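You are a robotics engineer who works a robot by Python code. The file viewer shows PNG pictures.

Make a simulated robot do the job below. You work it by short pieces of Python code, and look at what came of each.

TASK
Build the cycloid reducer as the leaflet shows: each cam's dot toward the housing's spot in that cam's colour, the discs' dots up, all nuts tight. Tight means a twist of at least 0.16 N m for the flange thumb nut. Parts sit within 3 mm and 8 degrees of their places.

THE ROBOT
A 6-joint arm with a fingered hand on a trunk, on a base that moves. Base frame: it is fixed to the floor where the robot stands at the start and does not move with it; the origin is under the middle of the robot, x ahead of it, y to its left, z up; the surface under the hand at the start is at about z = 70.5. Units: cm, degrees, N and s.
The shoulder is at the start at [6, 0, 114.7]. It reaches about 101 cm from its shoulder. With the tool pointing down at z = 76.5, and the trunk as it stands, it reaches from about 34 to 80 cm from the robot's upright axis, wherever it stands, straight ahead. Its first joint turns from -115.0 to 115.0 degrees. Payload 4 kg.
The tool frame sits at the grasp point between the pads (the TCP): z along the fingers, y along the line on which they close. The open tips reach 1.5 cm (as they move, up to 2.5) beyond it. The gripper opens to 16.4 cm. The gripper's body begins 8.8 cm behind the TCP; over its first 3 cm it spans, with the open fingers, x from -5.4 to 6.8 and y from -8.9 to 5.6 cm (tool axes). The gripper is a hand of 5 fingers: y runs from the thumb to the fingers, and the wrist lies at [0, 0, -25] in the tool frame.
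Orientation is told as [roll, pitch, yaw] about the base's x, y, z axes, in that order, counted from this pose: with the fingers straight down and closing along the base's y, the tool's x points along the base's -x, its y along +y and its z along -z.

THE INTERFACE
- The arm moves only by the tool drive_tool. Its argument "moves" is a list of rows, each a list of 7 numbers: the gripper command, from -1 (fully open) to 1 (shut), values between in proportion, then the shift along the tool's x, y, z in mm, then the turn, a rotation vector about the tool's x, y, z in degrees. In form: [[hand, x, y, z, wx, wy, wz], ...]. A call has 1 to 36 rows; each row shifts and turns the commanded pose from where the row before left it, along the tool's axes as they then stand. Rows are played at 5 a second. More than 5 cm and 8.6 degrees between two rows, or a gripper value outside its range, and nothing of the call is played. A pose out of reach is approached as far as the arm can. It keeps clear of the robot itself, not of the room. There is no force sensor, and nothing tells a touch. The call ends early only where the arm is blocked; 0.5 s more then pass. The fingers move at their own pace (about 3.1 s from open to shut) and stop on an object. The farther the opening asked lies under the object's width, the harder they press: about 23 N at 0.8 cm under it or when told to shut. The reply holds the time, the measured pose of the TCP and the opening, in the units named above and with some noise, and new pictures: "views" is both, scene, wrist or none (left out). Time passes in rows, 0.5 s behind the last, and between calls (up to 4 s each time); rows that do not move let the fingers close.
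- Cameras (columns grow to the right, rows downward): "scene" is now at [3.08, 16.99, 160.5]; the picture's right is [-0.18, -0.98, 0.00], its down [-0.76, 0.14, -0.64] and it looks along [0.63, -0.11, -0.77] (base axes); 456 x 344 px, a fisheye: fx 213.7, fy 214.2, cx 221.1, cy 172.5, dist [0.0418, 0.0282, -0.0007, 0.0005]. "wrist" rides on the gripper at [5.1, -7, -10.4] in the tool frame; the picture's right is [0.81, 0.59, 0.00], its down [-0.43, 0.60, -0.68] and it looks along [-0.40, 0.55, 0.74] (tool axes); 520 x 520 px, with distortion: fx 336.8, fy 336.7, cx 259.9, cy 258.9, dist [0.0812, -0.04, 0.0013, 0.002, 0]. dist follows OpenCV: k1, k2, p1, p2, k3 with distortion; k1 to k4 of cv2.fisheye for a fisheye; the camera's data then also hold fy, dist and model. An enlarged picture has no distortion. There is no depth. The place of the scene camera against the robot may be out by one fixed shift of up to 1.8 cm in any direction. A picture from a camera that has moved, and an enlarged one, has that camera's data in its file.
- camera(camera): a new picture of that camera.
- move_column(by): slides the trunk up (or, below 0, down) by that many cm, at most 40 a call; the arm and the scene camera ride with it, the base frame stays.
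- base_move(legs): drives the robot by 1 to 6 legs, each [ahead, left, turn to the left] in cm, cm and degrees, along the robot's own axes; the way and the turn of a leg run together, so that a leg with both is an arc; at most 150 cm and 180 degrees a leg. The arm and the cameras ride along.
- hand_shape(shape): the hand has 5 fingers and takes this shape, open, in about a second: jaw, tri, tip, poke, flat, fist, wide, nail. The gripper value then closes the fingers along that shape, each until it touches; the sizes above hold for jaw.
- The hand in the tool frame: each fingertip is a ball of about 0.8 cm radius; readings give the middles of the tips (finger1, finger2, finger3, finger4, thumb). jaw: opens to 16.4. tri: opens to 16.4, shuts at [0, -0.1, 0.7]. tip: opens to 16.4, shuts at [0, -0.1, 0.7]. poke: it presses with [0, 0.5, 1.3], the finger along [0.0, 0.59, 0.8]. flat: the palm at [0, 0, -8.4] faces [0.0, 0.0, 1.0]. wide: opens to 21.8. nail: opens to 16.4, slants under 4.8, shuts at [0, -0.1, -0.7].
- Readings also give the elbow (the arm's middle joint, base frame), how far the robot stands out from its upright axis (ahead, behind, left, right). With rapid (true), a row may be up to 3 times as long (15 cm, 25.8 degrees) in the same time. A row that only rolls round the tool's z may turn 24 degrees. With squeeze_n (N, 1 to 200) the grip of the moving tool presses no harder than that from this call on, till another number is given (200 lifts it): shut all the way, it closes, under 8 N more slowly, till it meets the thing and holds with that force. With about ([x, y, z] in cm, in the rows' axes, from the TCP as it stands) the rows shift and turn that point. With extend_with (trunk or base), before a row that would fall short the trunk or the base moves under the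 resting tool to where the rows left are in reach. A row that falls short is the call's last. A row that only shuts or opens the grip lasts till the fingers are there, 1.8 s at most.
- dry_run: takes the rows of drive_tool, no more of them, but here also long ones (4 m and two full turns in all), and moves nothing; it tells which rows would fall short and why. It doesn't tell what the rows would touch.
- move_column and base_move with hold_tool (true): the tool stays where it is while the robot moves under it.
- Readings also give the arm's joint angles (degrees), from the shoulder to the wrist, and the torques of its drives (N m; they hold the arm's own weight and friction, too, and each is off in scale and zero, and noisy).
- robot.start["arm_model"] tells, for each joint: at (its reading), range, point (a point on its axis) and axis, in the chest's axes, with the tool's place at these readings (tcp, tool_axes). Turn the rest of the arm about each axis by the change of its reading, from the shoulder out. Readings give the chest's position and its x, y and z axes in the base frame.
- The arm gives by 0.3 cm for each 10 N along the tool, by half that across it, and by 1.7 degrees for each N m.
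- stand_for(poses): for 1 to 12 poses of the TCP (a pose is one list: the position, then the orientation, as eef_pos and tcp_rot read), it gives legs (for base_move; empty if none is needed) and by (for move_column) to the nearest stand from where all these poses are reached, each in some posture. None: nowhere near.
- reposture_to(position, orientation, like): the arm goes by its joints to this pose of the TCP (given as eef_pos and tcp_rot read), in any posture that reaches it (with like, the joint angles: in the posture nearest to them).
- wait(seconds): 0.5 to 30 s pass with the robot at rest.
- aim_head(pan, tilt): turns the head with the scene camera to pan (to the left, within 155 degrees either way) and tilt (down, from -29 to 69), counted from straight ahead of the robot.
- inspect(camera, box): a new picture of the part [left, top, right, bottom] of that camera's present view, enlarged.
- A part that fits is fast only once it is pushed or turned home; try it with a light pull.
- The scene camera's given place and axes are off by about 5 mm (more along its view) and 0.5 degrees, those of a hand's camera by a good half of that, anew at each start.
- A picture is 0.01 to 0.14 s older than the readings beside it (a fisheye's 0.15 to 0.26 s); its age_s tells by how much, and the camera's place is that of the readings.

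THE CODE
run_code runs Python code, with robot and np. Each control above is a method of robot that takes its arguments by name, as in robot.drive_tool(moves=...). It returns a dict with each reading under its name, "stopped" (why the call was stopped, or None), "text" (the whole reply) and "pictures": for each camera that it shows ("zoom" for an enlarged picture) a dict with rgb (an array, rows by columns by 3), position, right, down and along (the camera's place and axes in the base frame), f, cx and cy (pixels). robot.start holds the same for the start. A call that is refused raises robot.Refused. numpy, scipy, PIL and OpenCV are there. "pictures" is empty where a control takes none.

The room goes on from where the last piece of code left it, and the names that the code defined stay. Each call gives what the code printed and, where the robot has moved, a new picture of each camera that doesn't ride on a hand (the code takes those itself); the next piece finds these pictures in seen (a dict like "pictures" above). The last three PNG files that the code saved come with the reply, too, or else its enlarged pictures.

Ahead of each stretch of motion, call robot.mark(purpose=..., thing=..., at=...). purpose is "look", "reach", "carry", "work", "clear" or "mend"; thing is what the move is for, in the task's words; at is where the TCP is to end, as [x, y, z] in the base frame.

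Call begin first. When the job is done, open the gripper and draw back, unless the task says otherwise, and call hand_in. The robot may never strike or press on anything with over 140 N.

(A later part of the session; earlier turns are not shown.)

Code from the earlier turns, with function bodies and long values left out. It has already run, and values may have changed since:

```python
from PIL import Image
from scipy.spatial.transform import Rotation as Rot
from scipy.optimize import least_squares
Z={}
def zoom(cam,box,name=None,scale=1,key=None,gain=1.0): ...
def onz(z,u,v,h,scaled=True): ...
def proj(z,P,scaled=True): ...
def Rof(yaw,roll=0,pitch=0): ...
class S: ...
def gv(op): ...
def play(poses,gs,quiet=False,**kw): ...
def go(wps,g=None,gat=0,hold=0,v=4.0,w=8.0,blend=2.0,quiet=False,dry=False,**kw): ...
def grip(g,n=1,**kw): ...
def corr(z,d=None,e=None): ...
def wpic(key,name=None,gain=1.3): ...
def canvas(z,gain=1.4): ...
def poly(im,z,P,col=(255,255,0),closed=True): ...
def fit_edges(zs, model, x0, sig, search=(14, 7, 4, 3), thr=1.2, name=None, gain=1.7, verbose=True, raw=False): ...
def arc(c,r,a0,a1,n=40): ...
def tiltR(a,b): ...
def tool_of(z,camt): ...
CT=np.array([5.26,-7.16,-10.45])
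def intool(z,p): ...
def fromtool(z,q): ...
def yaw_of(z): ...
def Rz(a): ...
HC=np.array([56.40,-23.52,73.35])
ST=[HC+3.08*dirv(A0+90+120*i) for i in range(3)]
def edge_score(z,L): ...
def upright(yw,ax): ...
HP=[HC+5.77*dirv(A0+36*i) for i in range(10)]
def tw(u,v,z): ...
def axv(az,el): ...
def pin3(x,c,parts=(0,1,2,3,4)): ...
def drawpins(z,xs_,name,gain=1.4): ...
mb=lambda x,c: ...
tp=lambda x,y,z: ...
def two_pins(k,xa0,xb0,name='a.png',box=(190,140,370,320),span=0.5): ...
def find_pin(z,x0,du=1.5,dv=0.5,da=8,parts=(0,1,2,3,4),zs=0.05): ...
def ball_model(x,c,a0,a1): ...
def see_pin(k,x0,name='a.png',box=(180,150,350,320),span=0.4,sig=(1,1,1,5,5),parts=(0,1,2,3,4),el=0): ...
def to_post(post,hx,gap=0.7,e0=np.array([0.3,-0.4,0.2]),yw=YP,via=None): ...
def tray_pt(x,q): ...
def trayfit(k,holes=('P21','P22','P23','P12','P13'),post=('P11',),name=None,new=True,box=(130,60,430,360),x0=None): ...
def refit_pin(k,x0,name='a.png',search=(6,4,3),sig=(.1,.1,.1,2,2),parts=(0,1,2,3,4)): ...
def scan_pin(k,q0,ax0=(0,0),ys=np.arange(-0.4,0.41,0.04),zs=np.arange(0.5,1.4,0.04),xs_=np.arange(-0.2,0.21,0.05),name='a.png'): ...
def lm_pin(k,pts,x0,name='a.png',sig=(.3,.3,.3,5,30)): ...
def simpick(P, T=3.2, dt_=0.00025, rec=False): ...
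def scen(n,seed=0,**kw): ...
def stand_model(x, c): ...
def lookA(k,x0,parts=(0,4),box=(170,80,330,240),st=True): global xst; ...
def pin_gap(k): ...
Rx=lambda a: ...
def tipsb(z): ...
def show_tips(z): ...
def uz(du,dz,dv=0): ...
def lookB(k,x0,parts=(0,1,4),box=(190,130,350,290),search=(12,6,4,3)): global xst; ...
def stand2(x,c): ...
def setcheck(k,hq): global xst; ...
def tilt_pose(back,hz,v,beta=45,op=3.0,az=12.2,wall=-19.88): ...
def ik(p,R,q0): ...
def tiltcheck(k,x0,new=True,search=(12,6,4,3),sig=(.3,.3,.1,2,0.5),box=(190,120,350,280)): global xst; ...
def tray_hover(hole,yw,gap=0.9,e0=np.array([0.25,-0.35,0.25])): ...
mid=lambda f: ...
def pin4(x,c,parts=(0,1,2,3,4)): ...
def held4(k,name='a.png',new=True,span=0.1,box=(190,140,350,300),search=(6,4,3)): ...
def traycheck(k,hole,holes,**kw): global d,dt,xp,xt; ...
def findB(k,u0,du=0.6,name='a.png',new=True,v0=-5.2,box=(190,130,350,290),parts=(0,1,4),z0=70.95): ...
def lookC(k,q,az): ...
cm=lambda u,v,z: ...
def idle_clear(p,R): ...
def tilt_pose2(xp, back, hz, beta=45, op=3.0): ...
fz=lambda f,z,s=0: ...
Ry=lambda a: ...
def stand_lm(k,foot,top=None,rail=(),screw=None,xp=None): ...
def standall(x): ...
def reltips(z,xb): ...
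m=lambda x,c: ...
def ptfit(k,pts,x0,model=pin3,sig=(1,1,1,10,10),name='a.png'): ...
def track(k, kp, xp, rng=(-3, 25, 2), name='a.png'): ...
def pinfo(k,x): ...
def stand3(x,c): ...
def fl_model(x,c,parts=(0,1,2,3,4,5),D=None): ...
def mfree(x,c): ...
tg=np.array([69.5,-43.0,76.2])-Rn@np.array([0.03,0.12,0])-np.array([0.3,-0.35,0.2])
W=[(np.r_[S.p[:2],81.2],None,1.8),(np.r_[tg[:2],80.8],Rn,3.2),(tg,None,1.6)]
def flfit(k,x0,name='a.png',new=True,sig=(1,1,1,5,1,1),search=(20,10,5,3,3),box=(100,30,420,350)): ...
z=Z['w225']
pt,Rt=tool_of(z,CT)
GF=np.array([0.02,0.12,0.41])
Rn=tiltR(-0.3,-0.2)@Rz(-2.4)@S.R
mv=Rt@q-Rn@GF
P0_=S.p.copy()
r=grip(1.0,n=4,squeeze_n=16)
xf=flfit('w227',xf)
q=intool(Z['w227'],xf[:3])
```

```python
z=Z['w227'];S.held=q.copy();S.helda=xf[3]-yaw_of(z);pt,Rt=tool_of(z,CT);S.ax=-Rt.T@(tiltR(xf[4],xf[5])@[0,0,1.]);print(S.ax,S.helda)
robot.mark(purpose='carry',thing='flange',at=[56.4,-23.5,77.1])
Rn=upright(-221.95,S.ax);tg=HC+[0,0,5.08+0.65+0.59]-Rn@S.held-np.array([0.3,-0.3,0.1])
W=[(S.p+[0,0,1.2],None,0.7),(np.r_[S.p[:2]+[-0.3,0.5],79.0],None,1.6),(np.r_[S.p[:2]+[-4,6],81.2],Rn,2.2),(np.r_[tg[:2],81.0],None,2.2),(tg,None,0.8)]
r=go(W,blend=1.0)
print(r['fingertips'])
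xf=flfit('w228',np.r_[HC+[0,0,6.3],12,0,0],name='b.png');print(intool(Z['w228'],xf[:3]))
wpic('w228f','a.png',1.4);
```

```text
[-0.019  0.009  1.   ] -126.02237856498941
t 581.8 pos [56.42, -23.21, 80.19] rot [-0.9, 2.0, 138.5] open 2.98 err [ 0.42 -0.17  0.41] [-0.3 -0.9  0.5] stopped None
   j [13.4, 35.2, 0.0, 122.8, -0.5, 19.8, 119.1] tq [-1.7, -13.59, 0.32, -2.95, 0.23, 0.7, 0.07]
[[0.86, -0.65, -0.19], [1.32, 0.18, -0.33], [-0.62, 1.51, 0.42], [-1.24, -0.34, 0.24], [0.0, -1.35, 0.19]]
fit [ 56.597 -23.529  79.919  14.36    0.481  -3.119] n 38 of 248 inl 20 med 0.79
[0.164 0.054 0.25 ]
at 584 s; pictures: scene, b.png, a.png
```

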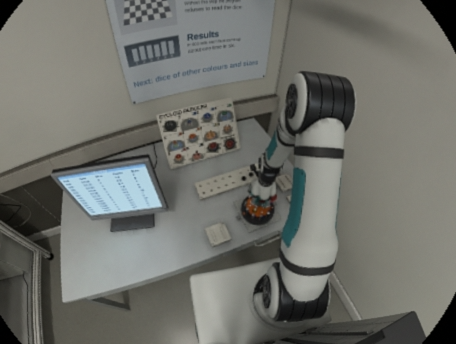

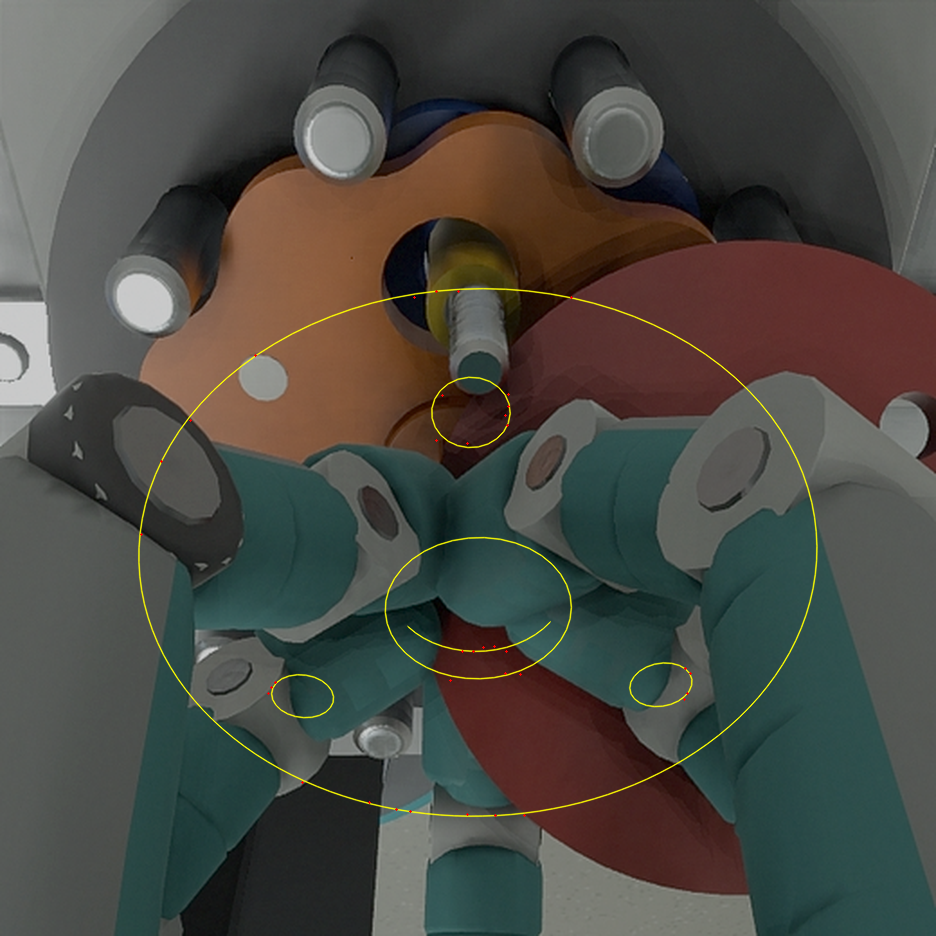

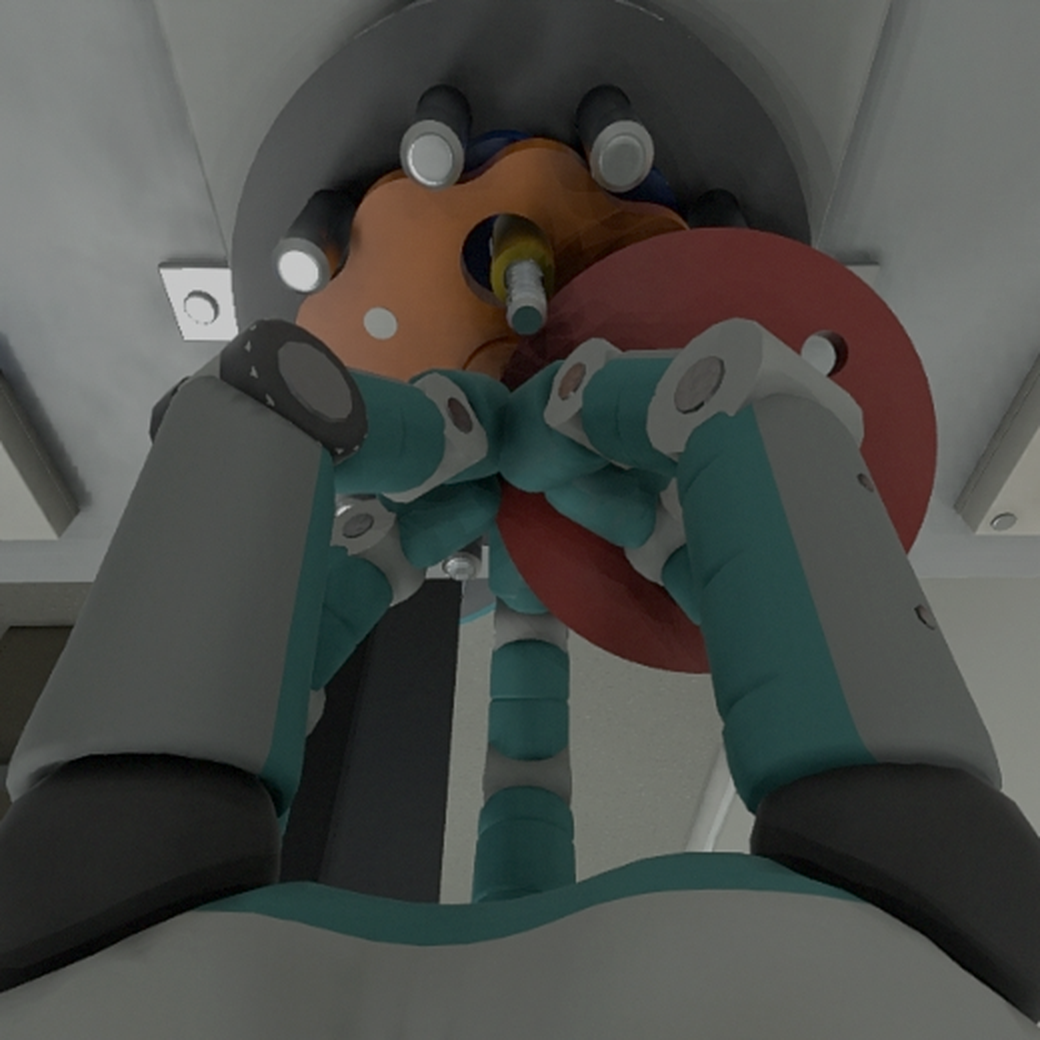

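```python
z=zoom('scene',[228,170,298,240],'a.png',1.8,key='s229',gain=1.3)
r=robot.camera(camera='wrist');print(r['text'])
z=zoom('wrist',[200,80,500,380],'b.png',1.8,key='w229',gain=1.5)
```

```text
taken
at 587 s; pictures: a.png, b.png
```

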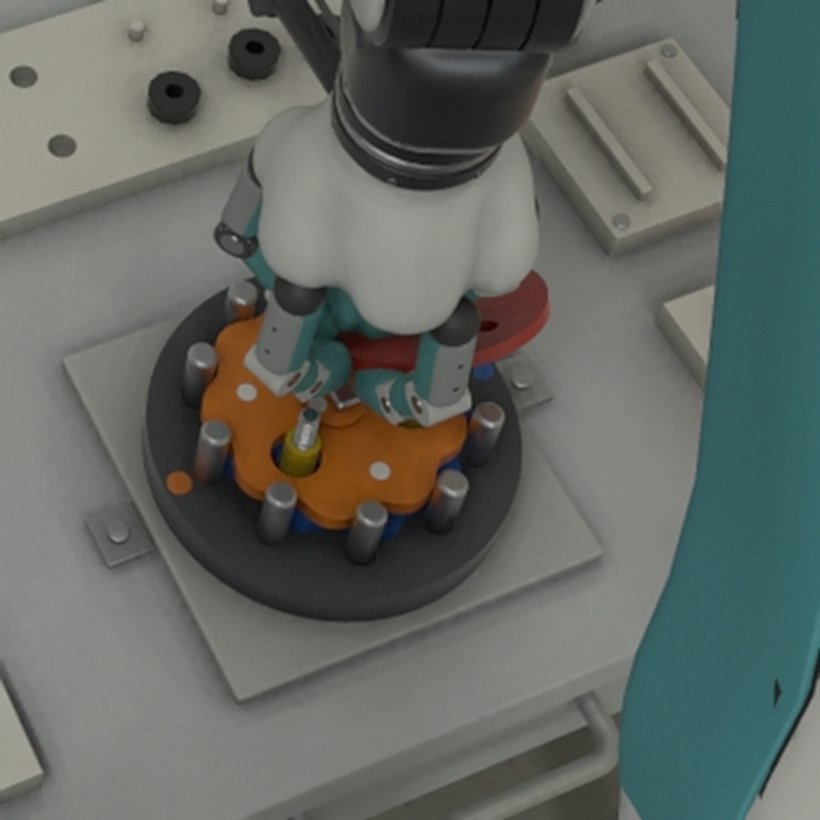

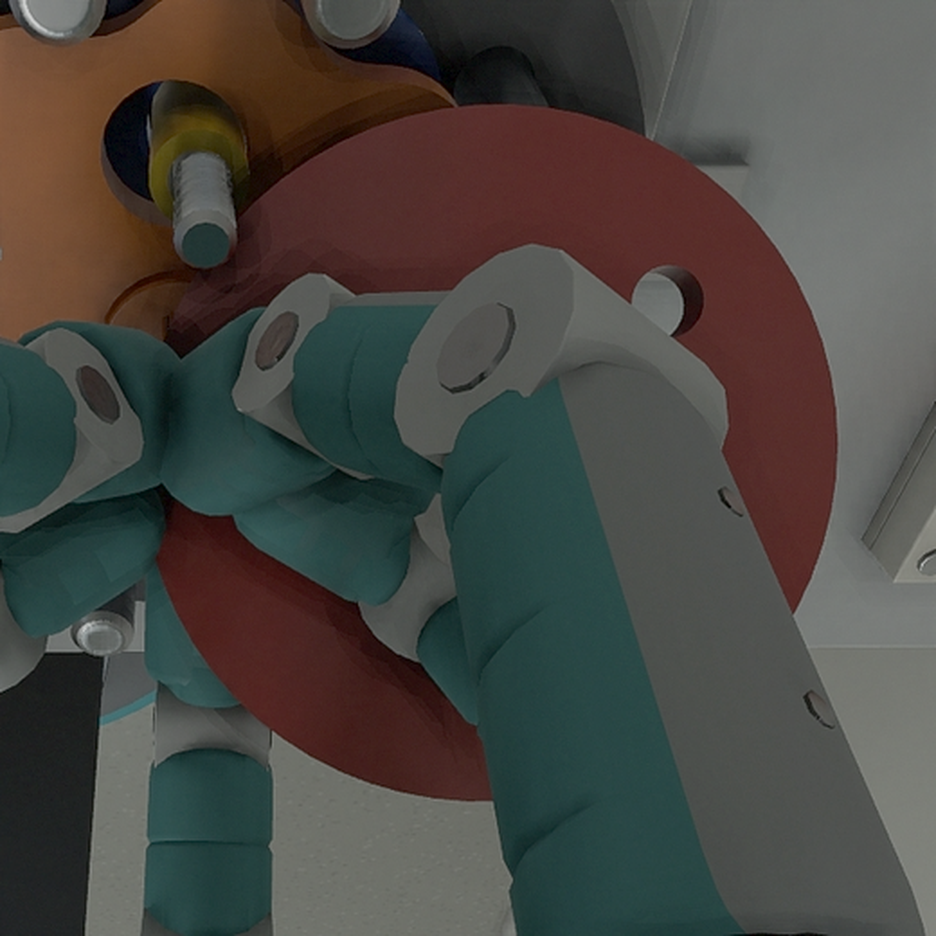

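```python
z=Z['w229']
pts=[(245,205),(300,162),(400,116),(500,104),(600,120),(700,172),(780,255),(825,350),(837,440),(825,540),(797,610),(480,800),(400,792),(300,752),(240,705),(190,640),(160,555),(165,500)]
ph=[(635,295),(650,272),(675,265),(698,282),(703,305),(690,328)]
c=corr(z)
def dist(P,q):
    a,b=P[:-1],P[1:];d=b-a;t=np.clip(((q-a)*d).sum(1)/(d*d).sum(1),0,1);return np.linalg.norm(a+t[:,None]*d-q,axis=1).min()
def f(x):
    L=[proj(c,P) for P in fl_model(x,c)]
    return np.r_[[dist(L[0],np.array(q)) for q in pts],[min(dist(P,np.array(q)) for P in L[2:5]) for q in ph]]
res=[]
for tx in(-25,0,25):
  for ty in(-25,0,25):
    for an in (40,80):
        so=least_squares(f,[56.5,-28,79.5,an,tx,ty],x_scale=[.1,.1,.1,1,1,1],loss='soft_l1',f_scale=3);res.append((so.cost,so.x))
res.sort(key=lambda t:t[0])
for cst,x in res[:8]:print(round(cst,1),x.round(2))
xf=fit_edges(z,lambda x,c:fl_model(x,c,(0,2,3,4)),res[0][1],[.1,.1,.1,2,2,2],search=(4,3),name='b.png',gain=1.4)
c=corr(Z['s229']);im=canvas(c,1.3)
for P in fl_model(xf,c):poly(im,c,P,(255,255,0),False)
poly(im,c,arc(HC,7.75,0,360,80),(0,255,0),False)
Image.fromarray(im).save('a.png')
n=tiltR(xf[4],xf[5])@[0,0,1.]
for i in range(3):
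    s=np.r_[ST[i][:2],78.43];dd=s-xf[:3];print('stud',i,'below top',(-dd@n).round(2),'radius',np.linalg.norm(dd-(dd@n)*n).round(2))
for i in (9,0,1,2,8):
    s=HP[i]+[0,0,3.4];dd=s-xf[:3];print('pin',i,'below top',(-dd@n).round(2),'radius',np.linalg.norm(dd-(dd@n)*n).round(2))
for nm,t in zip(['f1','f2','f3','f4','th'],tipsb(z)):
    dd=t-xf[:3];print(nm,t.round(2),'below top',(-dd@n).round(2),'radius',np.linalg.norm(dd-(dd@n)*n).round(2))
```

```text
78.6 [ 57.71 -27.14  79.54  83.98  -7.97  36.25]
78.6 [ 57.71 -27.14  79.54  83.98  -7.97  36.25]
78.6 [ 57.71 -27.14  79.54  83.98  -7.97  36.25]
78.6 [ 57.71 -27.14  79.54  83.98  -7.97  36.25]
78.6 [ 57.71 -27.14  79.54  83.98  -7.97  36.25]
78.6 [ 57.71 -27.14  79.54  83.98  -7.97  36.25]
78.6 [ 57.71 -27.14  79.54  83.98  -7.97  36.25]
78.6 [ 57.71 -27.14  79.54  83.98  -7.97  36.25]
fit [ 57.65  -27.138  79.513  84.946  -8.608  34.398] n 93 of 192 inl 92 med 0.07
stud 0 below top -0.71 radius 4.68
stud 1 below top 1.91 radius 6.59
stud 2 below top 2.02 radius 1.55
pin 9 below top 4.51 radius 1.73
pin 0 below top 2.56 radius 2.27
pin 1 below top 0.58 radius 4.07
pin 2 below top -0.7 radius 6.03
pin 8 below top 5.66 radius 3.89
f1 [ 57.51 -23.57  80.25] below top -1.02 radius 3.5
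f2 [ 57.29 -24.49  80.39] below top -0.89 radius 2.67
f3 [ 54.99 -24.21  79.56] below top 1.05 radius 3.82
f4 [ 55.75 -22.41  79.75] below top 0.21 radius 5.1
th [ 57.34 -22.48  79.86] below top -0.76 radius 4.62
at 587 s; pictures: b.png, a.png
```

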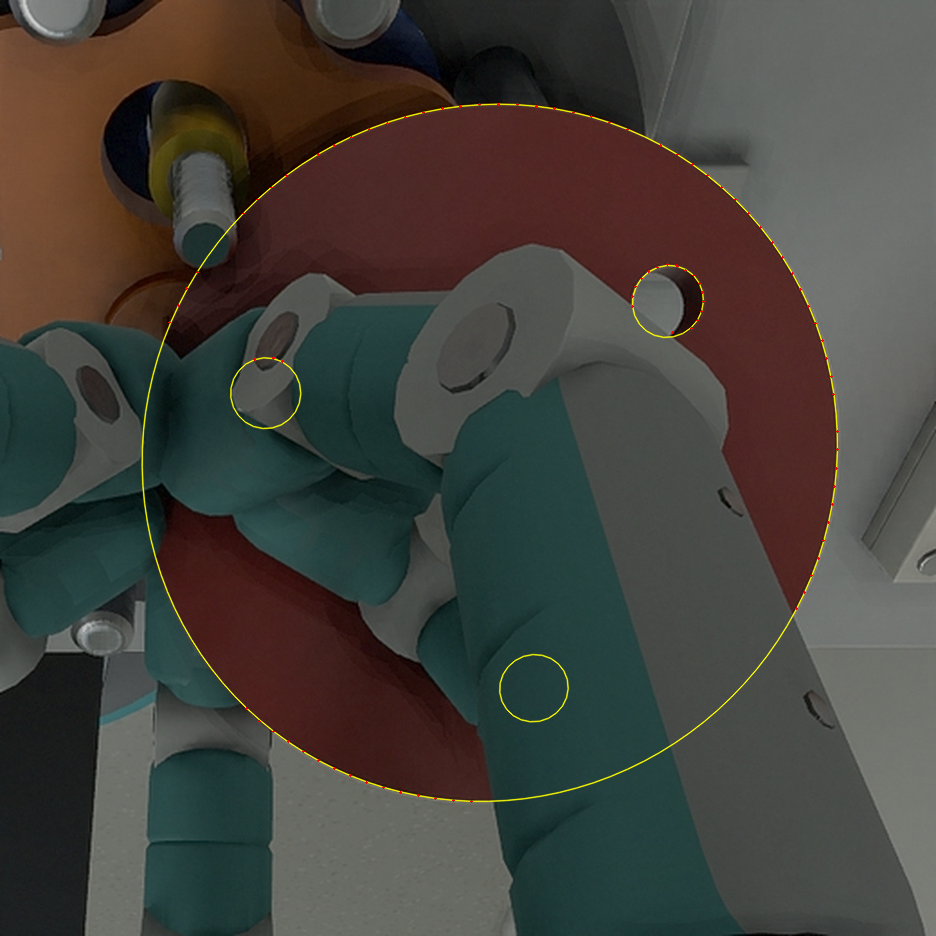

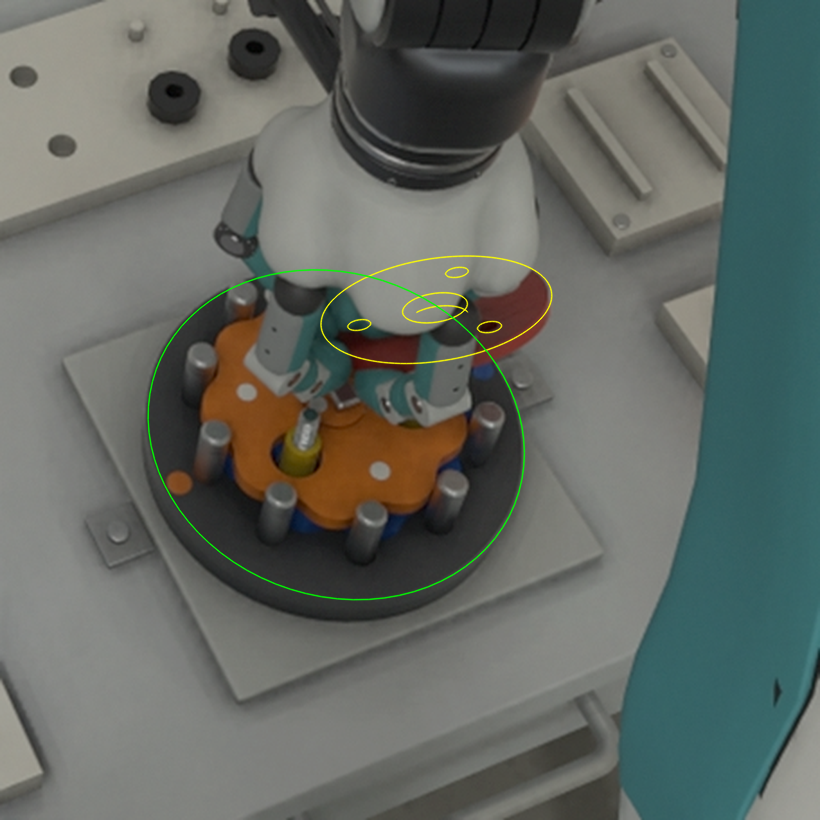

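```python
def flrel(k,xf):
    z=Z[k];pt,Rt=tool_of(z,CT);n=tiltR(xf[4],xf[5])@[0,0,1.];M=tiltR(xf[4],xf[5])@Rz(xf[3])
    S.FL=(intool(z,xf[:3]),Rt.T@M);print('centre in tool',S.FL[0].round(2),'normal in tool',(Rt.T@n).round(3),'hole dir',S.FL[1][:,0].round(3))
    for nm,t in zip(['f1','f2','f3','f4','th'],tipsb(z)):
        dd=t-xf[:3];print('  ',nm,'below top',(-dd@n).round(2),'radius',np.linalg.norm(dd-(dd@n)*n).round(2),end=';')
    print()
def flguess(z):
    pt,Rt=tool_of(z,CT);M=Rt@S.FL[1];n=M[:,2];v=np.cross([0,0,1],n);v=v/max(np.linalg.norm(v),1e-9)*np.degrees(np.arccos(np.clip(n[2],-1,1)));Q=tiltR(v[0],v[1]).T@M
    return np.r_[fromtool(z,S.FL[0]),np.degrees(np.arctan2(Q[1,0],Q[0,0])),v[:2]]
def flsee(k,name='a.png',box=(200,80,500,380),search=(16,10,6,4,3),parts=(0,2,3,4)):
    z=zoom('wrist',box,None,1.8,key=k);x=fit_edges(z,lambda x,c:fl_model(x,c,parts),flguess(z),[.5,.5,.5,5,5,5],search=search,name=name,gain=1.4);flrel(k,x);return x
flrel('w229',xf)
robot.mark(purpose='mend',thing='slipped flange',at=[round(float(v),1) for v in S.p+[0,-0.15,0.5]])
P0_=S.p.copy()
r=play([(P0_+np.array([-0.03,-0.15,0.5])*s,S.R.copy()) for s in(0.3,0.7,1.0)],[1]*3);print(r['fingertips'])
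xf=flsee('w230')
```

```text
centre in tool [3.33 2.06 0.72] normal in tool [ 0.352 -0.492 -0.796] hole dir [-0.635 -0.75   0.183]
   f1 below top -1.02 radius 3.5;   f2 below top -0.89 radius 2.67;   f3 below top 1.05 radius 3.82;   f4 below top 0.21 radius 5.1;   th below top -0.76 radius 4.62;
t 587.8 pos [56.55, -23.25, 80.49] rot [-0.9, 1.7, 138.7] open 2.98 err [ 0.58 -0.06  0.21] [-0.1 -0.7  0.7] stopped None
   j [13.6, 34.6, 0.0, 122.8, 0.0, 20.6, 118.2] tq [-0.05, -15.03, 0.12, -3.26, 0.11, 1.2, 0.05]
[[0.86, -0.65, -0.19], [1.31, 0.16, -0.26], [-0.77, 1.47, 0.35], [-1.12, -0.4, 0.22], [0.0, -1.35, 0.19]]
fit [ 57.775 -27.137  79.592  85.767  -6.467  36.122] n 96 of 192 inl 93 med 0.1
centre in tool [3.35 2.09 0.88] normal in tool [ 0.391 -0.483 -0.783] hole dir [-0.64  -0.754  0.145]
   f1 below top -1.03 radius 3.57;   f2 below top -0.87 radius 2.75;   f3 below top 1.05 radius 4.01;   f4 below top 0.18 radius 5.06;   th below top -0.74 radius 4.67;
at 588 s; pictures: scene, a.png
```

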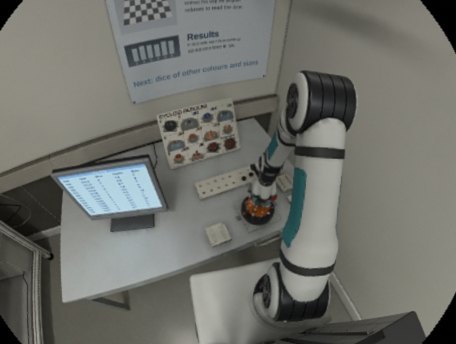

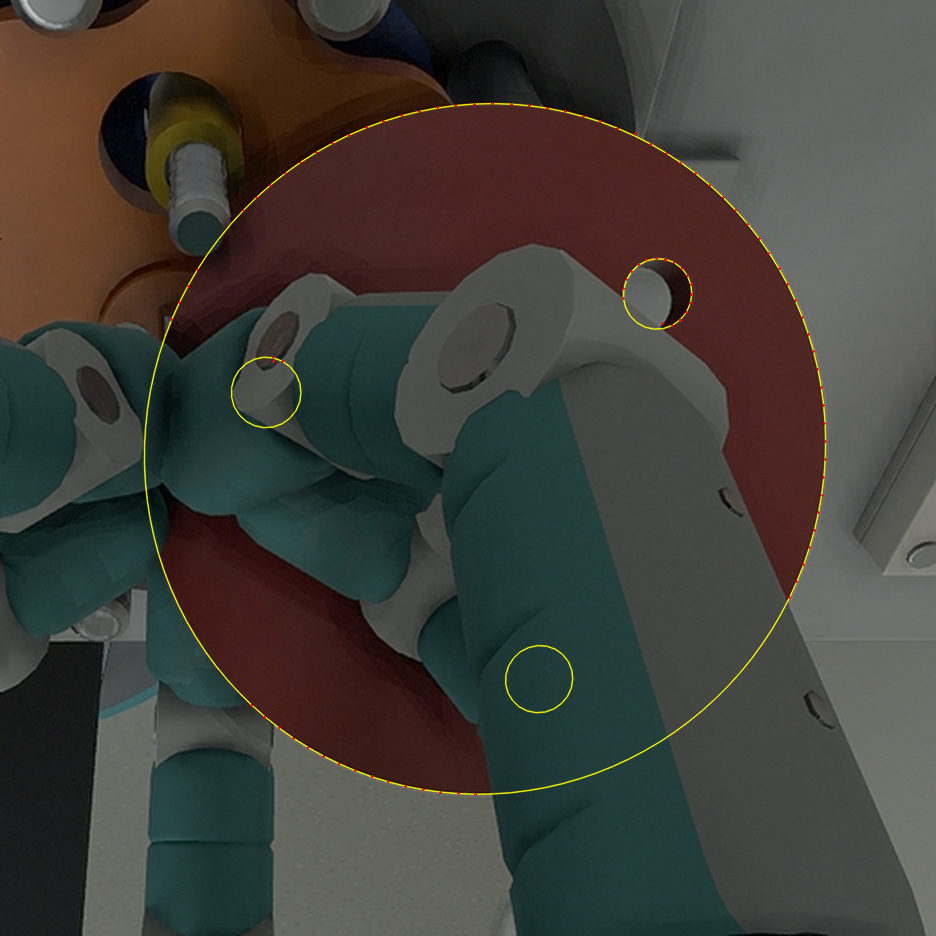

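```python
P0_=S.p.copy()
r=play([(P0_+np.array([-0.1,-0.15,0.8])*s,S.R.copy()) for s in(0.2,0.5,0.8,1.0)],[1]*4);print(r['fingertips'])
xf=flsee('w231',search=(25,16,10,6,4,3))
def flgaps(xf):
    n=tiltR(xf[4],xf[5])@[0,0,1.]
    for nm,s in [('pin1',HP[1]+[0,0,3.4]),('pin0',HP[0]+[0,0,3.4]),('st0',np.r_[ST[0][:2],78.43]),('st2',np.r_[ST[2][:2],78.43])]:
        dd=s-xf[:3];print(nm,'under bottom',(-dd@n-0.59).round(2),'radius',np.linalg.norm(dd-(dd@n)*n).round(2),end=' | ')
    print('lowest z',(xf[2]-0.59*n[2]-4.56*np.hypot(n[0],n[1])).round(2))
flgaps(xf)
```

```text
t 589.2 pos [56.19, -23.47, 81.17] rot [-0.7, 1.3, 138.3] open 2.75 err [ 0.32 -0.13  0.09] [ 0.  -0.3  0.3] stopped None
   j [13.9, 33.6, 0.0, 123.1, -0.1, 21.8, 118.4] tq [-0.65, -16.29, 0.27, -5.4, 0.06, 0.45, 0.01]
[[0.86, -0.62, -0.22], [1.21, 0.34, -0.12], [-0.49, 1.21, 0.19], [-0.81, -0.4, 0.04], [0.0, -1.32, 0.25]]
fit [ 57.715 -27.708  80.798  88.216  10.208  37.107] n 48 of 192 inl 26 med 0.96
centre in tool [3.8 2.1 0.4] normal in tool [ 0.574 -0.287 -0.767] hole dir [-0.594 -0.791 -0.149]
   f1 below top 0.56 radius 3.9;   f2 below top 0.71 radius 2.99;   f3 below top 2.17 radius 3.75;   f4 below top 1.78 radius 4.86;   th below top 1.21 radius 4.87;
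pin1 under bottom 0.85 radius 4.82 | pin0 under bottom 2.41 radius 3.09 | st0 under bottom 1.04 radius 5.4 | st2 under bottom 2.83 radius 0.79 | lowest z 77.5
at 589 s; pictures: scene, a.png
```

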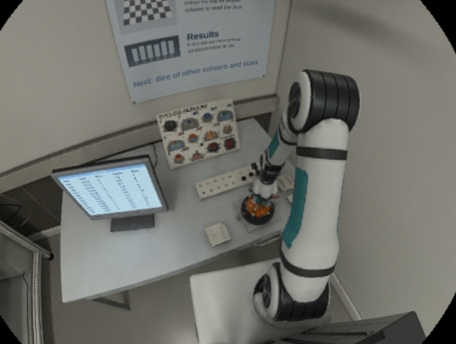

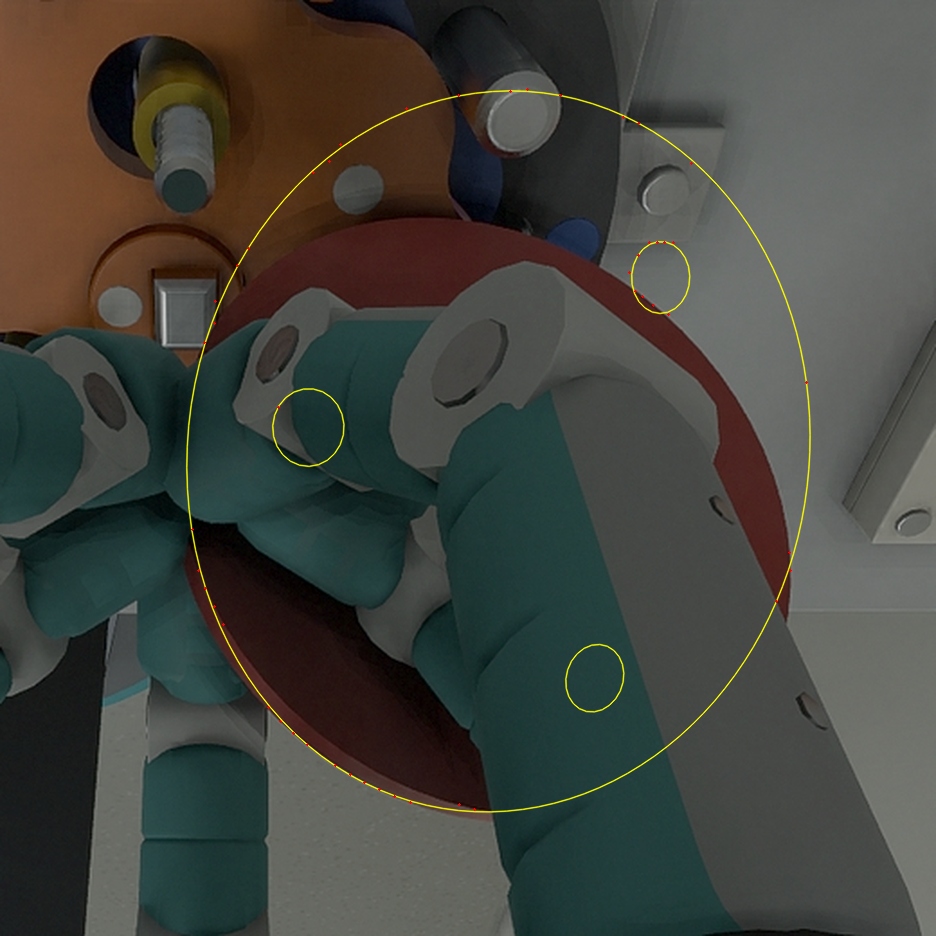

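```python
zs=zoom('scene',[228,170,298,240],None,1.8,key='s231',gain=1.3)
z=Z['w231'];c=corr(z)
pts=[(215,325),(250,280),(300,243),(360,222),(430,217),(500,225),(570,248),(640,288),(700,345),(750,420),(780,500),(790,580)]
ph=[(195,560),(225,630),(270,692),(330,745),(400,785),(480,805)]
def f(x):
    P=proj(c,fl_model(x,c)[0])
    return np.r_[[dist(P,np.array(q)) for q in pts+ph]]
res=[]
for tx in(-25,0,25):
  for ty in(30,55,80):
        so=least_squares(lambda y:f(np.r_[y[:3],85,y[3:]]),[56.5,-27,79.5,tx,ty],x_scale=[.1,.1,.1,1,1],loss='soft_l1',f_scale=3);res.append((so.cost,np.r_[so.x[:3],85,so.x[3:]]))
res.sort(key=lambda t:t[0])
for cst,x in res[:9]:print(round(cst,1),x.round(2))
xf=fit_edges(z,lambda x,c:fl_model(x,c,(0,)),res[0][1],[.1,.1,.1,2,2,2],search=(4,3),name='b.png',gain=1.4)
c=corr(zs);im=canvas(c,1.3)
for P in fl_model(xf,c,(0,1)):poly(im,c,P,(255,255,0),False)
Image.fromarray(im).save('a.png');flrel('w231',xf);flgaps(xf)
```

```text
18.3 [ 56.67 -27.91  79.84  85.    -0.83  62.29]
18.3 [ 56.67 -27.91  79.84  85.    -0.83  62.29]
18.3 [ 56.67 -27.91  79.84  85.    -0.83  62.29]
18.3 [ 56.67 -27.91  79.84  85.    -0.83  62.29]
18.3 [ 56.67 -27.91  79.84  85.    -0.83  62.29]
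18.3 [ 56.67 -27.91  79.84  85.    -0.83  62.29]
18.3 [ 56.67 -27.91  79.84  85.    -0.83  62.29]
18.3 [ 56.67 -27.91  79.84  85.    -0.83  62.29]
18.8 [ 55.72 -27.24  80.2   85.   -37.7    1.41]
fit [ 56.707 -27.909  79.903  85.      0.022  63.203] n 80 of 120 inl 78 med 0.06
centre in tool [3.16 2.93 1.27] normal in tool [ 0.675 -0.6   -0.429] hole dir [-0.636 -0.768  0.074]
   f1 below top -1.1 radius 4.2;   f2 below top -0.72 radius 3.3;   f3 below top 1.08 radius 3.93;   f4 below top 0.27 radius 5.2;   th below top -0.74 radius 5.21;
pin1 under bottom -2.72 radius 4.64 | pin0 under bottom 0.03 radius 3.45 | st0 under bottom -2.34 radius 5.63 | st2 under bottom 1.2 radius 1.64 | lowest z 75.57
at 591 s; pictures: b.png, a.png
```

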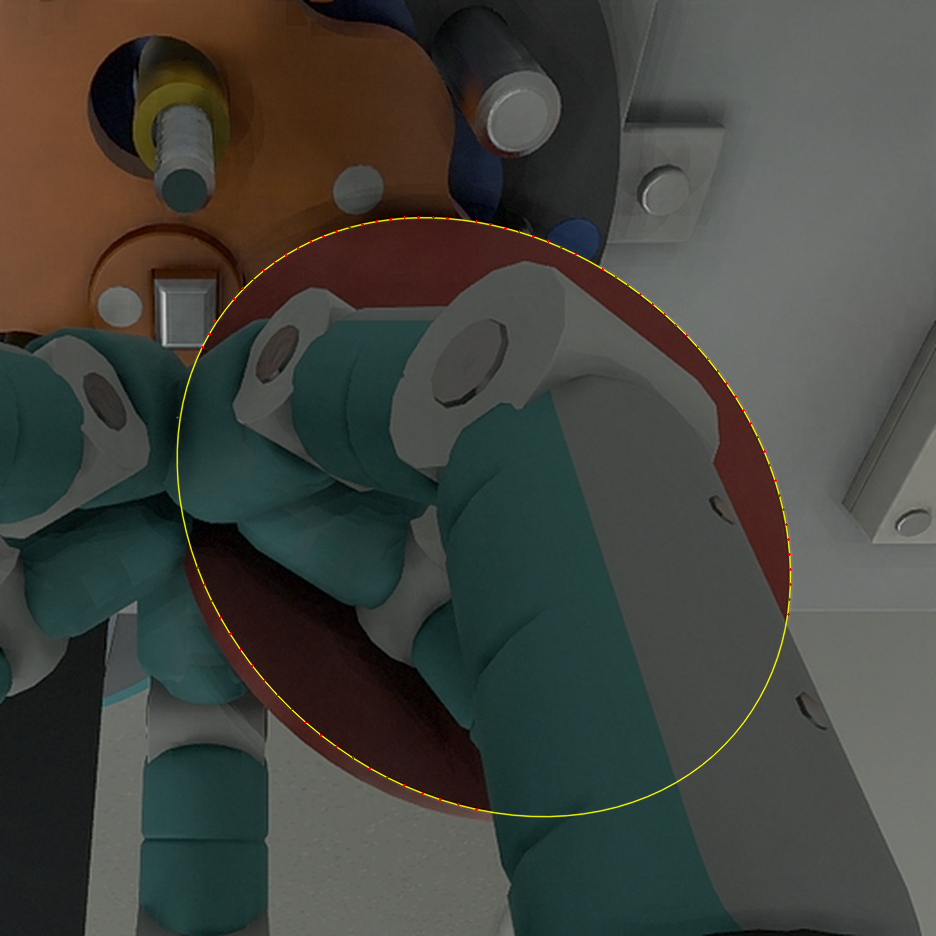

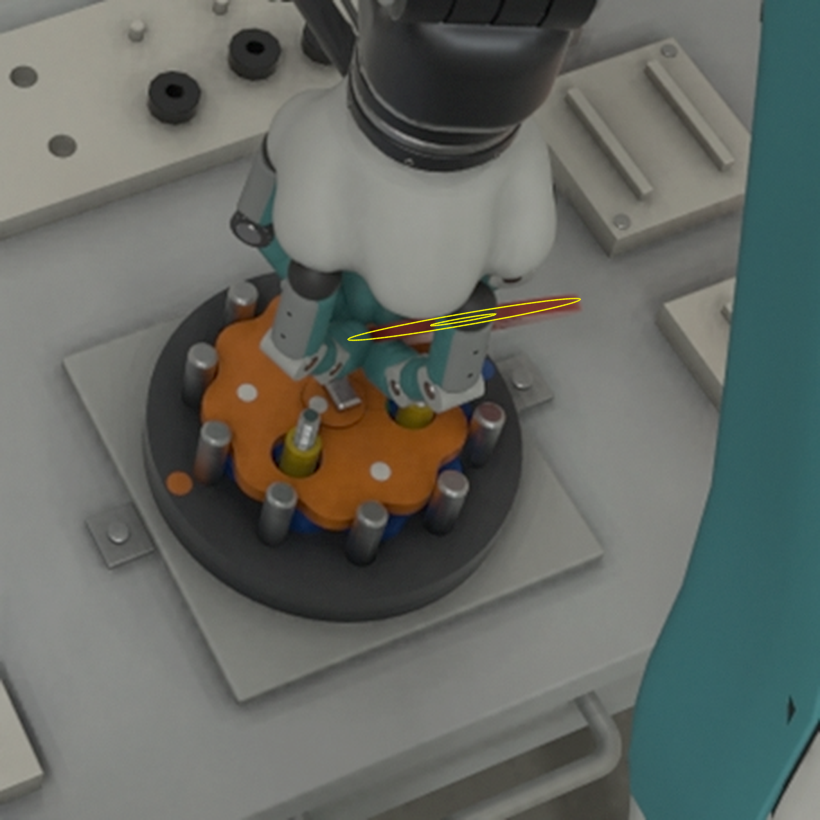

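```python
xo=xf.copy();xf=flsee('w232',parts=(0,),search=(10,6,4,3));print((xf-xo).round(2));flgaps(xf)
z=zoom('wrist',[280,110,400,230],'b.png',1.8,gain=1.8)
print(robot.start['arm_model'])
```

```text
fit [ 56.719 -27.924  79.888  85.002  -0.057  63.229] n 83 of 120 inl 79 med 0.07
centre in tool [3.17 2.93 1.27] normal in tool [ 0.675 -0.601 -0.429] hole dir [-0.636 -0.768  0.075]
   f1 below top -1.1 radius 4.2;   f2 below top -0.72 radius 3.3;   f3 below top 1.09 radius 3.94;   f4 below top 0.27 radius 5.2;   th below top -0.74 radius 5.22;
[ 0.01 -0.01 -0.01  0.   -0.08  0.03]
pin1 under bottom -2.72 radius 4.62 | pin0 under bottom 0.04 radius 3.43 | st0 under bottom -2.34 radius 5.63 | st2 under bottom 1.2 radius 1.65 | lowest z 75.55
{'at': [25.3, 14.38, 0.0, 114.81, 0.0, 50.81, -115.3], 'range': [[-112.0, 112.0], [-18.0, 155.0], [0.0, 0.0], [2.0, 147.0], [-164.0, 164.0], [-81.0, 81.0], [-172.0, 172.0]], 'point': [[5.89, -0.02, -9.96], [5.88, -0.02, 0.04], [8.24, -1.15, 10.29], [17.18, -5.38, 33.25], [28.47, -10.72, 28.11], [47.75, -19.82, 10.76], [47.76, -19.82, 3.76]], 'axis': [[0.0011, 0.0002, -1.0], [0.4273, 0.9041, 0.0006], [0.0, 0.0, 0.0], [0.4273, 0.9041, 0.0006], [0.7013, -0.3311, -0.6313], [0.4273, 0.9041, 0.0006], [0.0009, 0.0002, -1.0]], 'slides': [False, False, False, False, False, False, False], 'tcp': [47.77, -19.82, -14.24], 'tool_axes': [[-1.0, 0.0, -0.0009], [0.0, 1.0, 0.0002], [0.0009, 0.0002, -1.0]]}
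at 595 s; pictures: a.png, b.png
```

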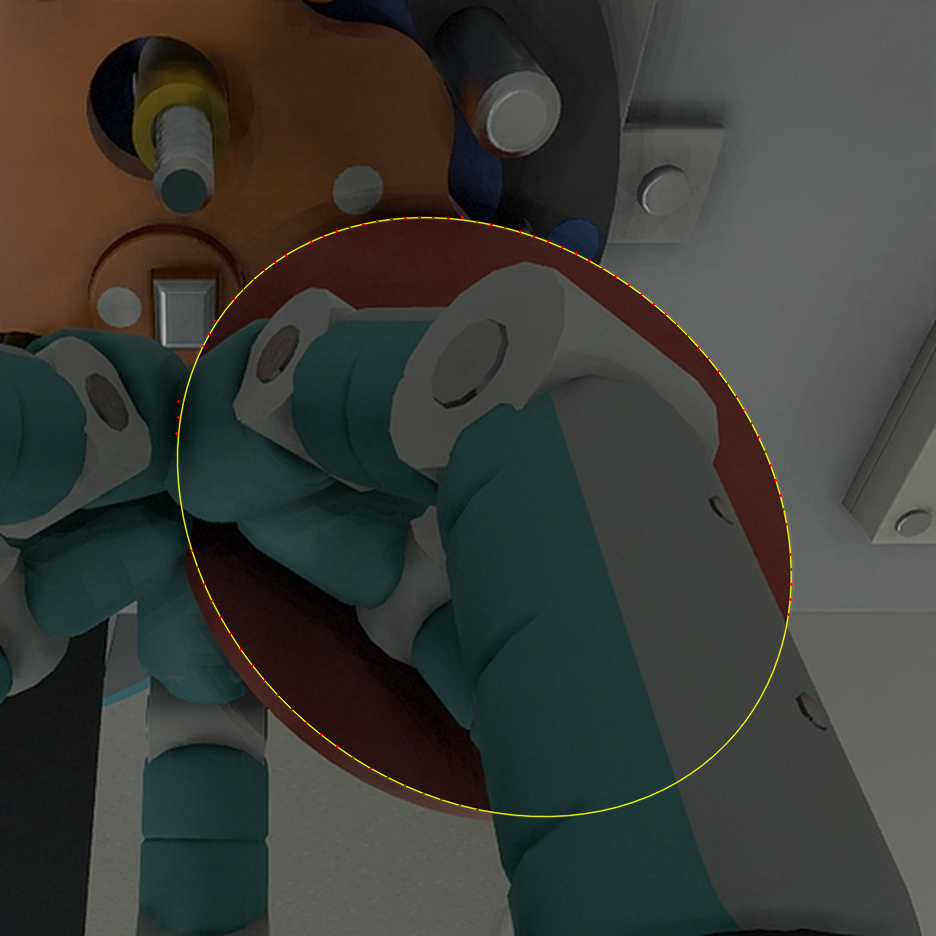

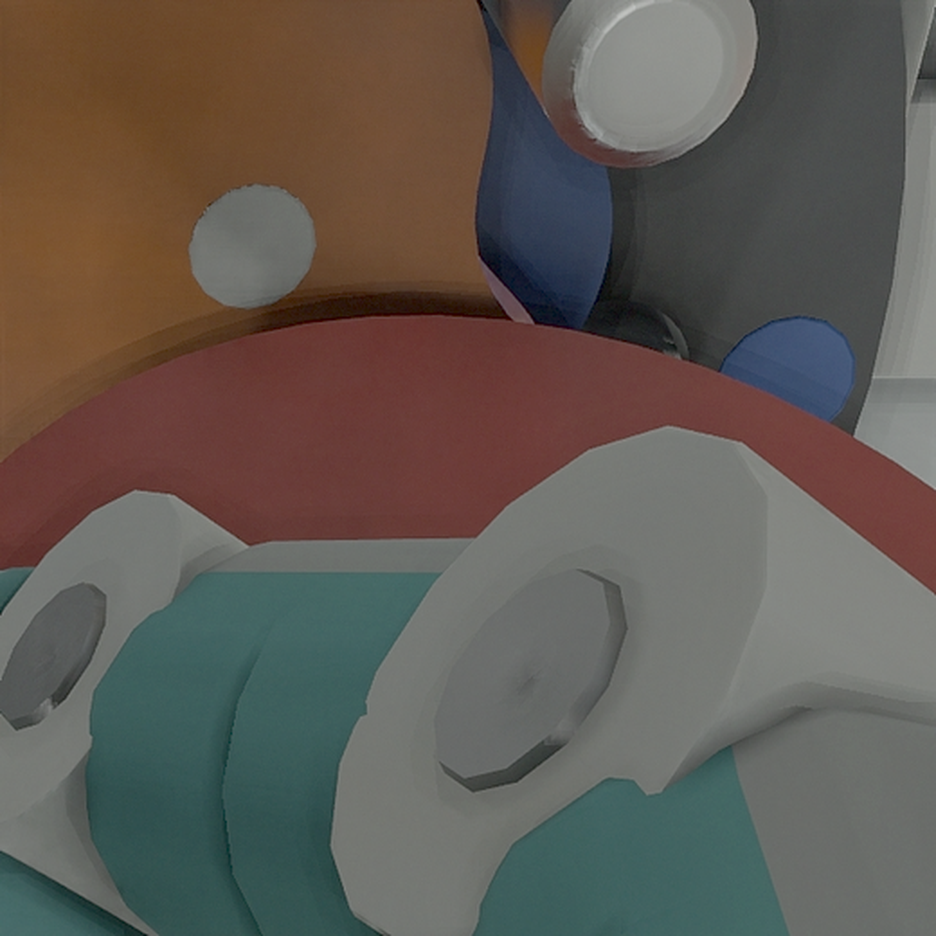

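```python
P0_=S.p.copy();mv=np.array([1.4,-0.35,0.65])
robot.mark(purpose='mend',thing='slipped flange',at=[round(float(v),1) for v in S.p+mv])
r=play([(P0_+mv*s,S.R.copy()) for s in(0.08,0.22,0.38,0.54,0.7,0.86,1.0)],[1]*7);print(r['fingertips'])
def flsearch(k,name='a.png',box=(200,80,500,380),new=True,rng=(-10,35,3)):
    z=zoom('wrist',box,None,1.8,key=k) if new else Z[k];c=corr(z);FL0=S.FL;best=(-1,None)
    n0=FL0[1][:,2];ax=np.cross([0,0,-1],n0);ax/=np.linalg.norm(ax);piv=np.array([0.3,0.5,0.5])
    for a in np.arange(*rng):
        for b in np.arange(-16,17,4):
            for e in (-8,-4,0,4,8):
              for sl in(0,0.25):
                Q=Rz(e)@Rot.from_rotvec(np.radians(a)*ax).as_matrix()@Rot.from_rotvec(np.radians(b)*n0).as_matrix();v=FL0[0]-piv;v=v*(1+sl/np.linalg.norm(v))
                S.FL=(piv+Q@v,Q@FL0[1]);x=flguess(z);s=edge_score(z,fl_model(x,c,(0,)))
                if s>best[0]:best=(s,x)
    S.FL=FL0
    x=fit_edges(z,lambda x,c:fl_model(x,c,(0,)),best[1],[.5,.5,.5,5,5,5],search=(12,8,5,3),name=name,gain=1.4);flrel(k,x);return x
xf=flsearch('w233');flgaps(xf)
zs=zoom('scene',[228,170,298,240],None,1.8,key='s233');c=corr(zs);im=canvas(c,1.3)
for P in fl_model(xf,c,(0,1)):poly(im,c,P,(255,255,0),False)
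Image.fromarray(im).save('b.png')
```

```text
t 596.5 pos [57.52, -23.89, 82.0] rot [-0.7, 1.2, 138.3] open 2.44 err [ 0.25 -0.2   0.27] [ 0.1 -0.2  0.3] stopped None
   j [13.9, 33.6, 0.0, 120.9, -0.1, 24.0, 118.4] tq [-1.47, -17.95, 0.38, -5.89, 0.08, 0.19, -0.05]
[[0.83, -0.52, -0.1], [1.21, 0.48, 0.08], [-0.48, 1.01, 0.3], [-0.63, -0.24, 0.0], [0.0, -1.23, 0.3]]
fit [ 57.772 -28.236  80.357  85.079   8.895  74.103] n 63 of 120 inl 58 med 0.27
centre in tool [2.94 3.14 1.67] normal in tool [ 0.795 -0.555 -0.243] hole dir [-0.579 -0.814 -0.034]
   f1 below top -0.7 radius 4.37;   f2 below top -0.41 radius 3.36;   f3 below top 1.29 radius 3.93;   f4 below top 0.64 radius 5.02;   th below top -0.34 radius 5.29;
pin1 under bottom -2.33 radius 4.39 | pin0 under bottom 0.42 radius 3.59 | st0 under bottom -1.03 radius 5.91 | st2 under bottom 2.35 radius 1.91 | lowest z 75.8
at 599 s; pictures: scene, a.png, b.png
```

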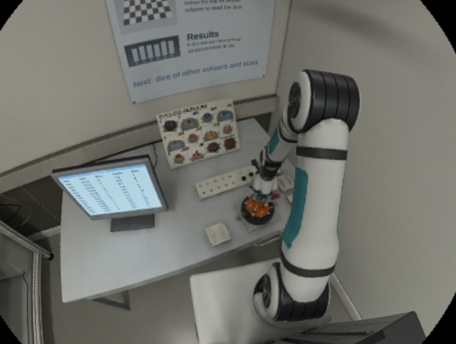

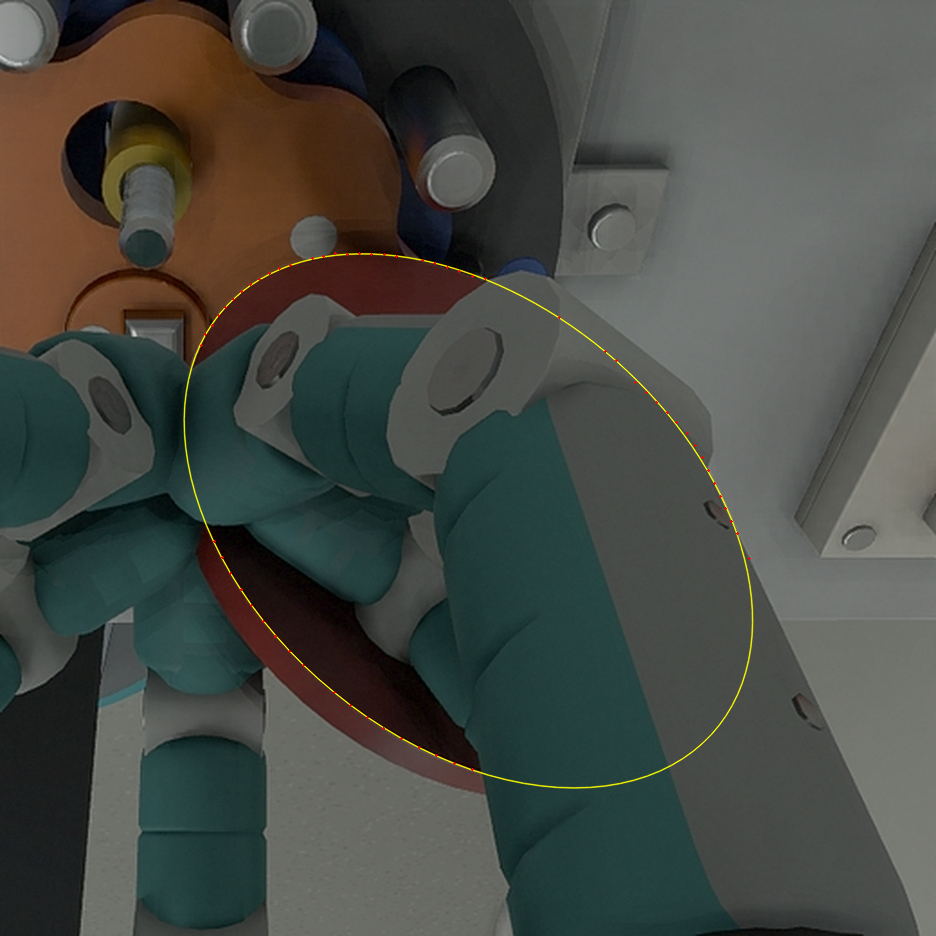

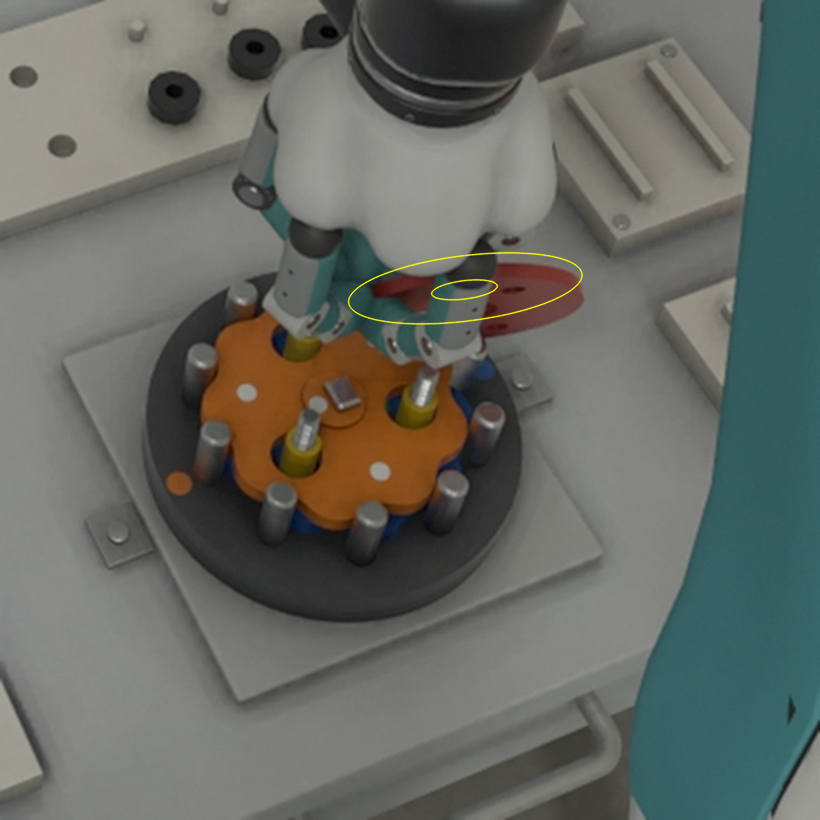

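```python
P0_=S.p.copy();mv=np.array([0.3,-0.3,1.9])
robot.mark(purpose='mend',thing='slipped flange',at=[round(float(v),1) for v in S.p+mv])
r=play([(P0_+mv*s,S.R.copy()) for s in(0.06,0.18,0.34,0.52,0.7,0.87,1.0)],[1]*7);print(r['fingertips'])
xf=flsee('w234',parts=(0,),search=(12,8,5,3));flgaps(xf)
c=corr(Z['w225']);print('screw',onz(c,703,257,72.2),'far corner',onz(c,675,674,72.05),'near edge',onz(c,300,205,72.05),onz(c,650,205,72.05))
zs=zoom('scene',[255,160,325,230],'b.png',1.8,key='s234')
```

```text
t 600.7 pos [58.04, -24.23, 83.66] rot [-0.7, 1.3, 138.1] open 2.22 err [ 0.47 -0.24  0.03] [ 0.  -0.3  0.1] stopped None
   j [14.2, 31.5, 0.0, 120.4, 0.0, 26.5, 118.0] tq [-1.28, -17.28, 0.31, -6.52, -0.01, 0.11, -0.04]
[[0.77, -0.36, -0.06], [1.23, 0.45, 0.2], [-0.61, 0.87, 0.2], [-0.65, -0.2, 0.01], [0.0, -1.23, 0.3]]
fit [ 58.675 -28.13   82.356  85.083   8.81   77.786] n 53 of 120 inl 31 med 0.88
centre in tool [2.92 2.55 1.36] normal in tool [ 0.802 -0.57  -0.181] hole dir [-0.583 -0.812 -0.027]
   f1 below top -0.11 radius 3.74;   f2 below top 0.03 radius 2.79;   f3 below top 1.74 radius 3.57;   f4 below top 1.13 radius 4.44;   th below top 0.07 radius 4.76;
pin1 under bottom -1.33 radius 5.96 | pin0 under bottom 1.48 radius 5.42 | st0 under bottom 0.07 radius 6.56 | st2 under bottom 3.53 radius 3.41 | lowest z 77.77
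screw [ 74.03  -45.444  72.2  ] far corner [ 66.143 -47.915  72.05 ] near edge [ 73.476 -39.774  72.05 ] [ 74.499 -44.515  72.05 ]
at 603 s; pictures: scene, a.png, b.png
```

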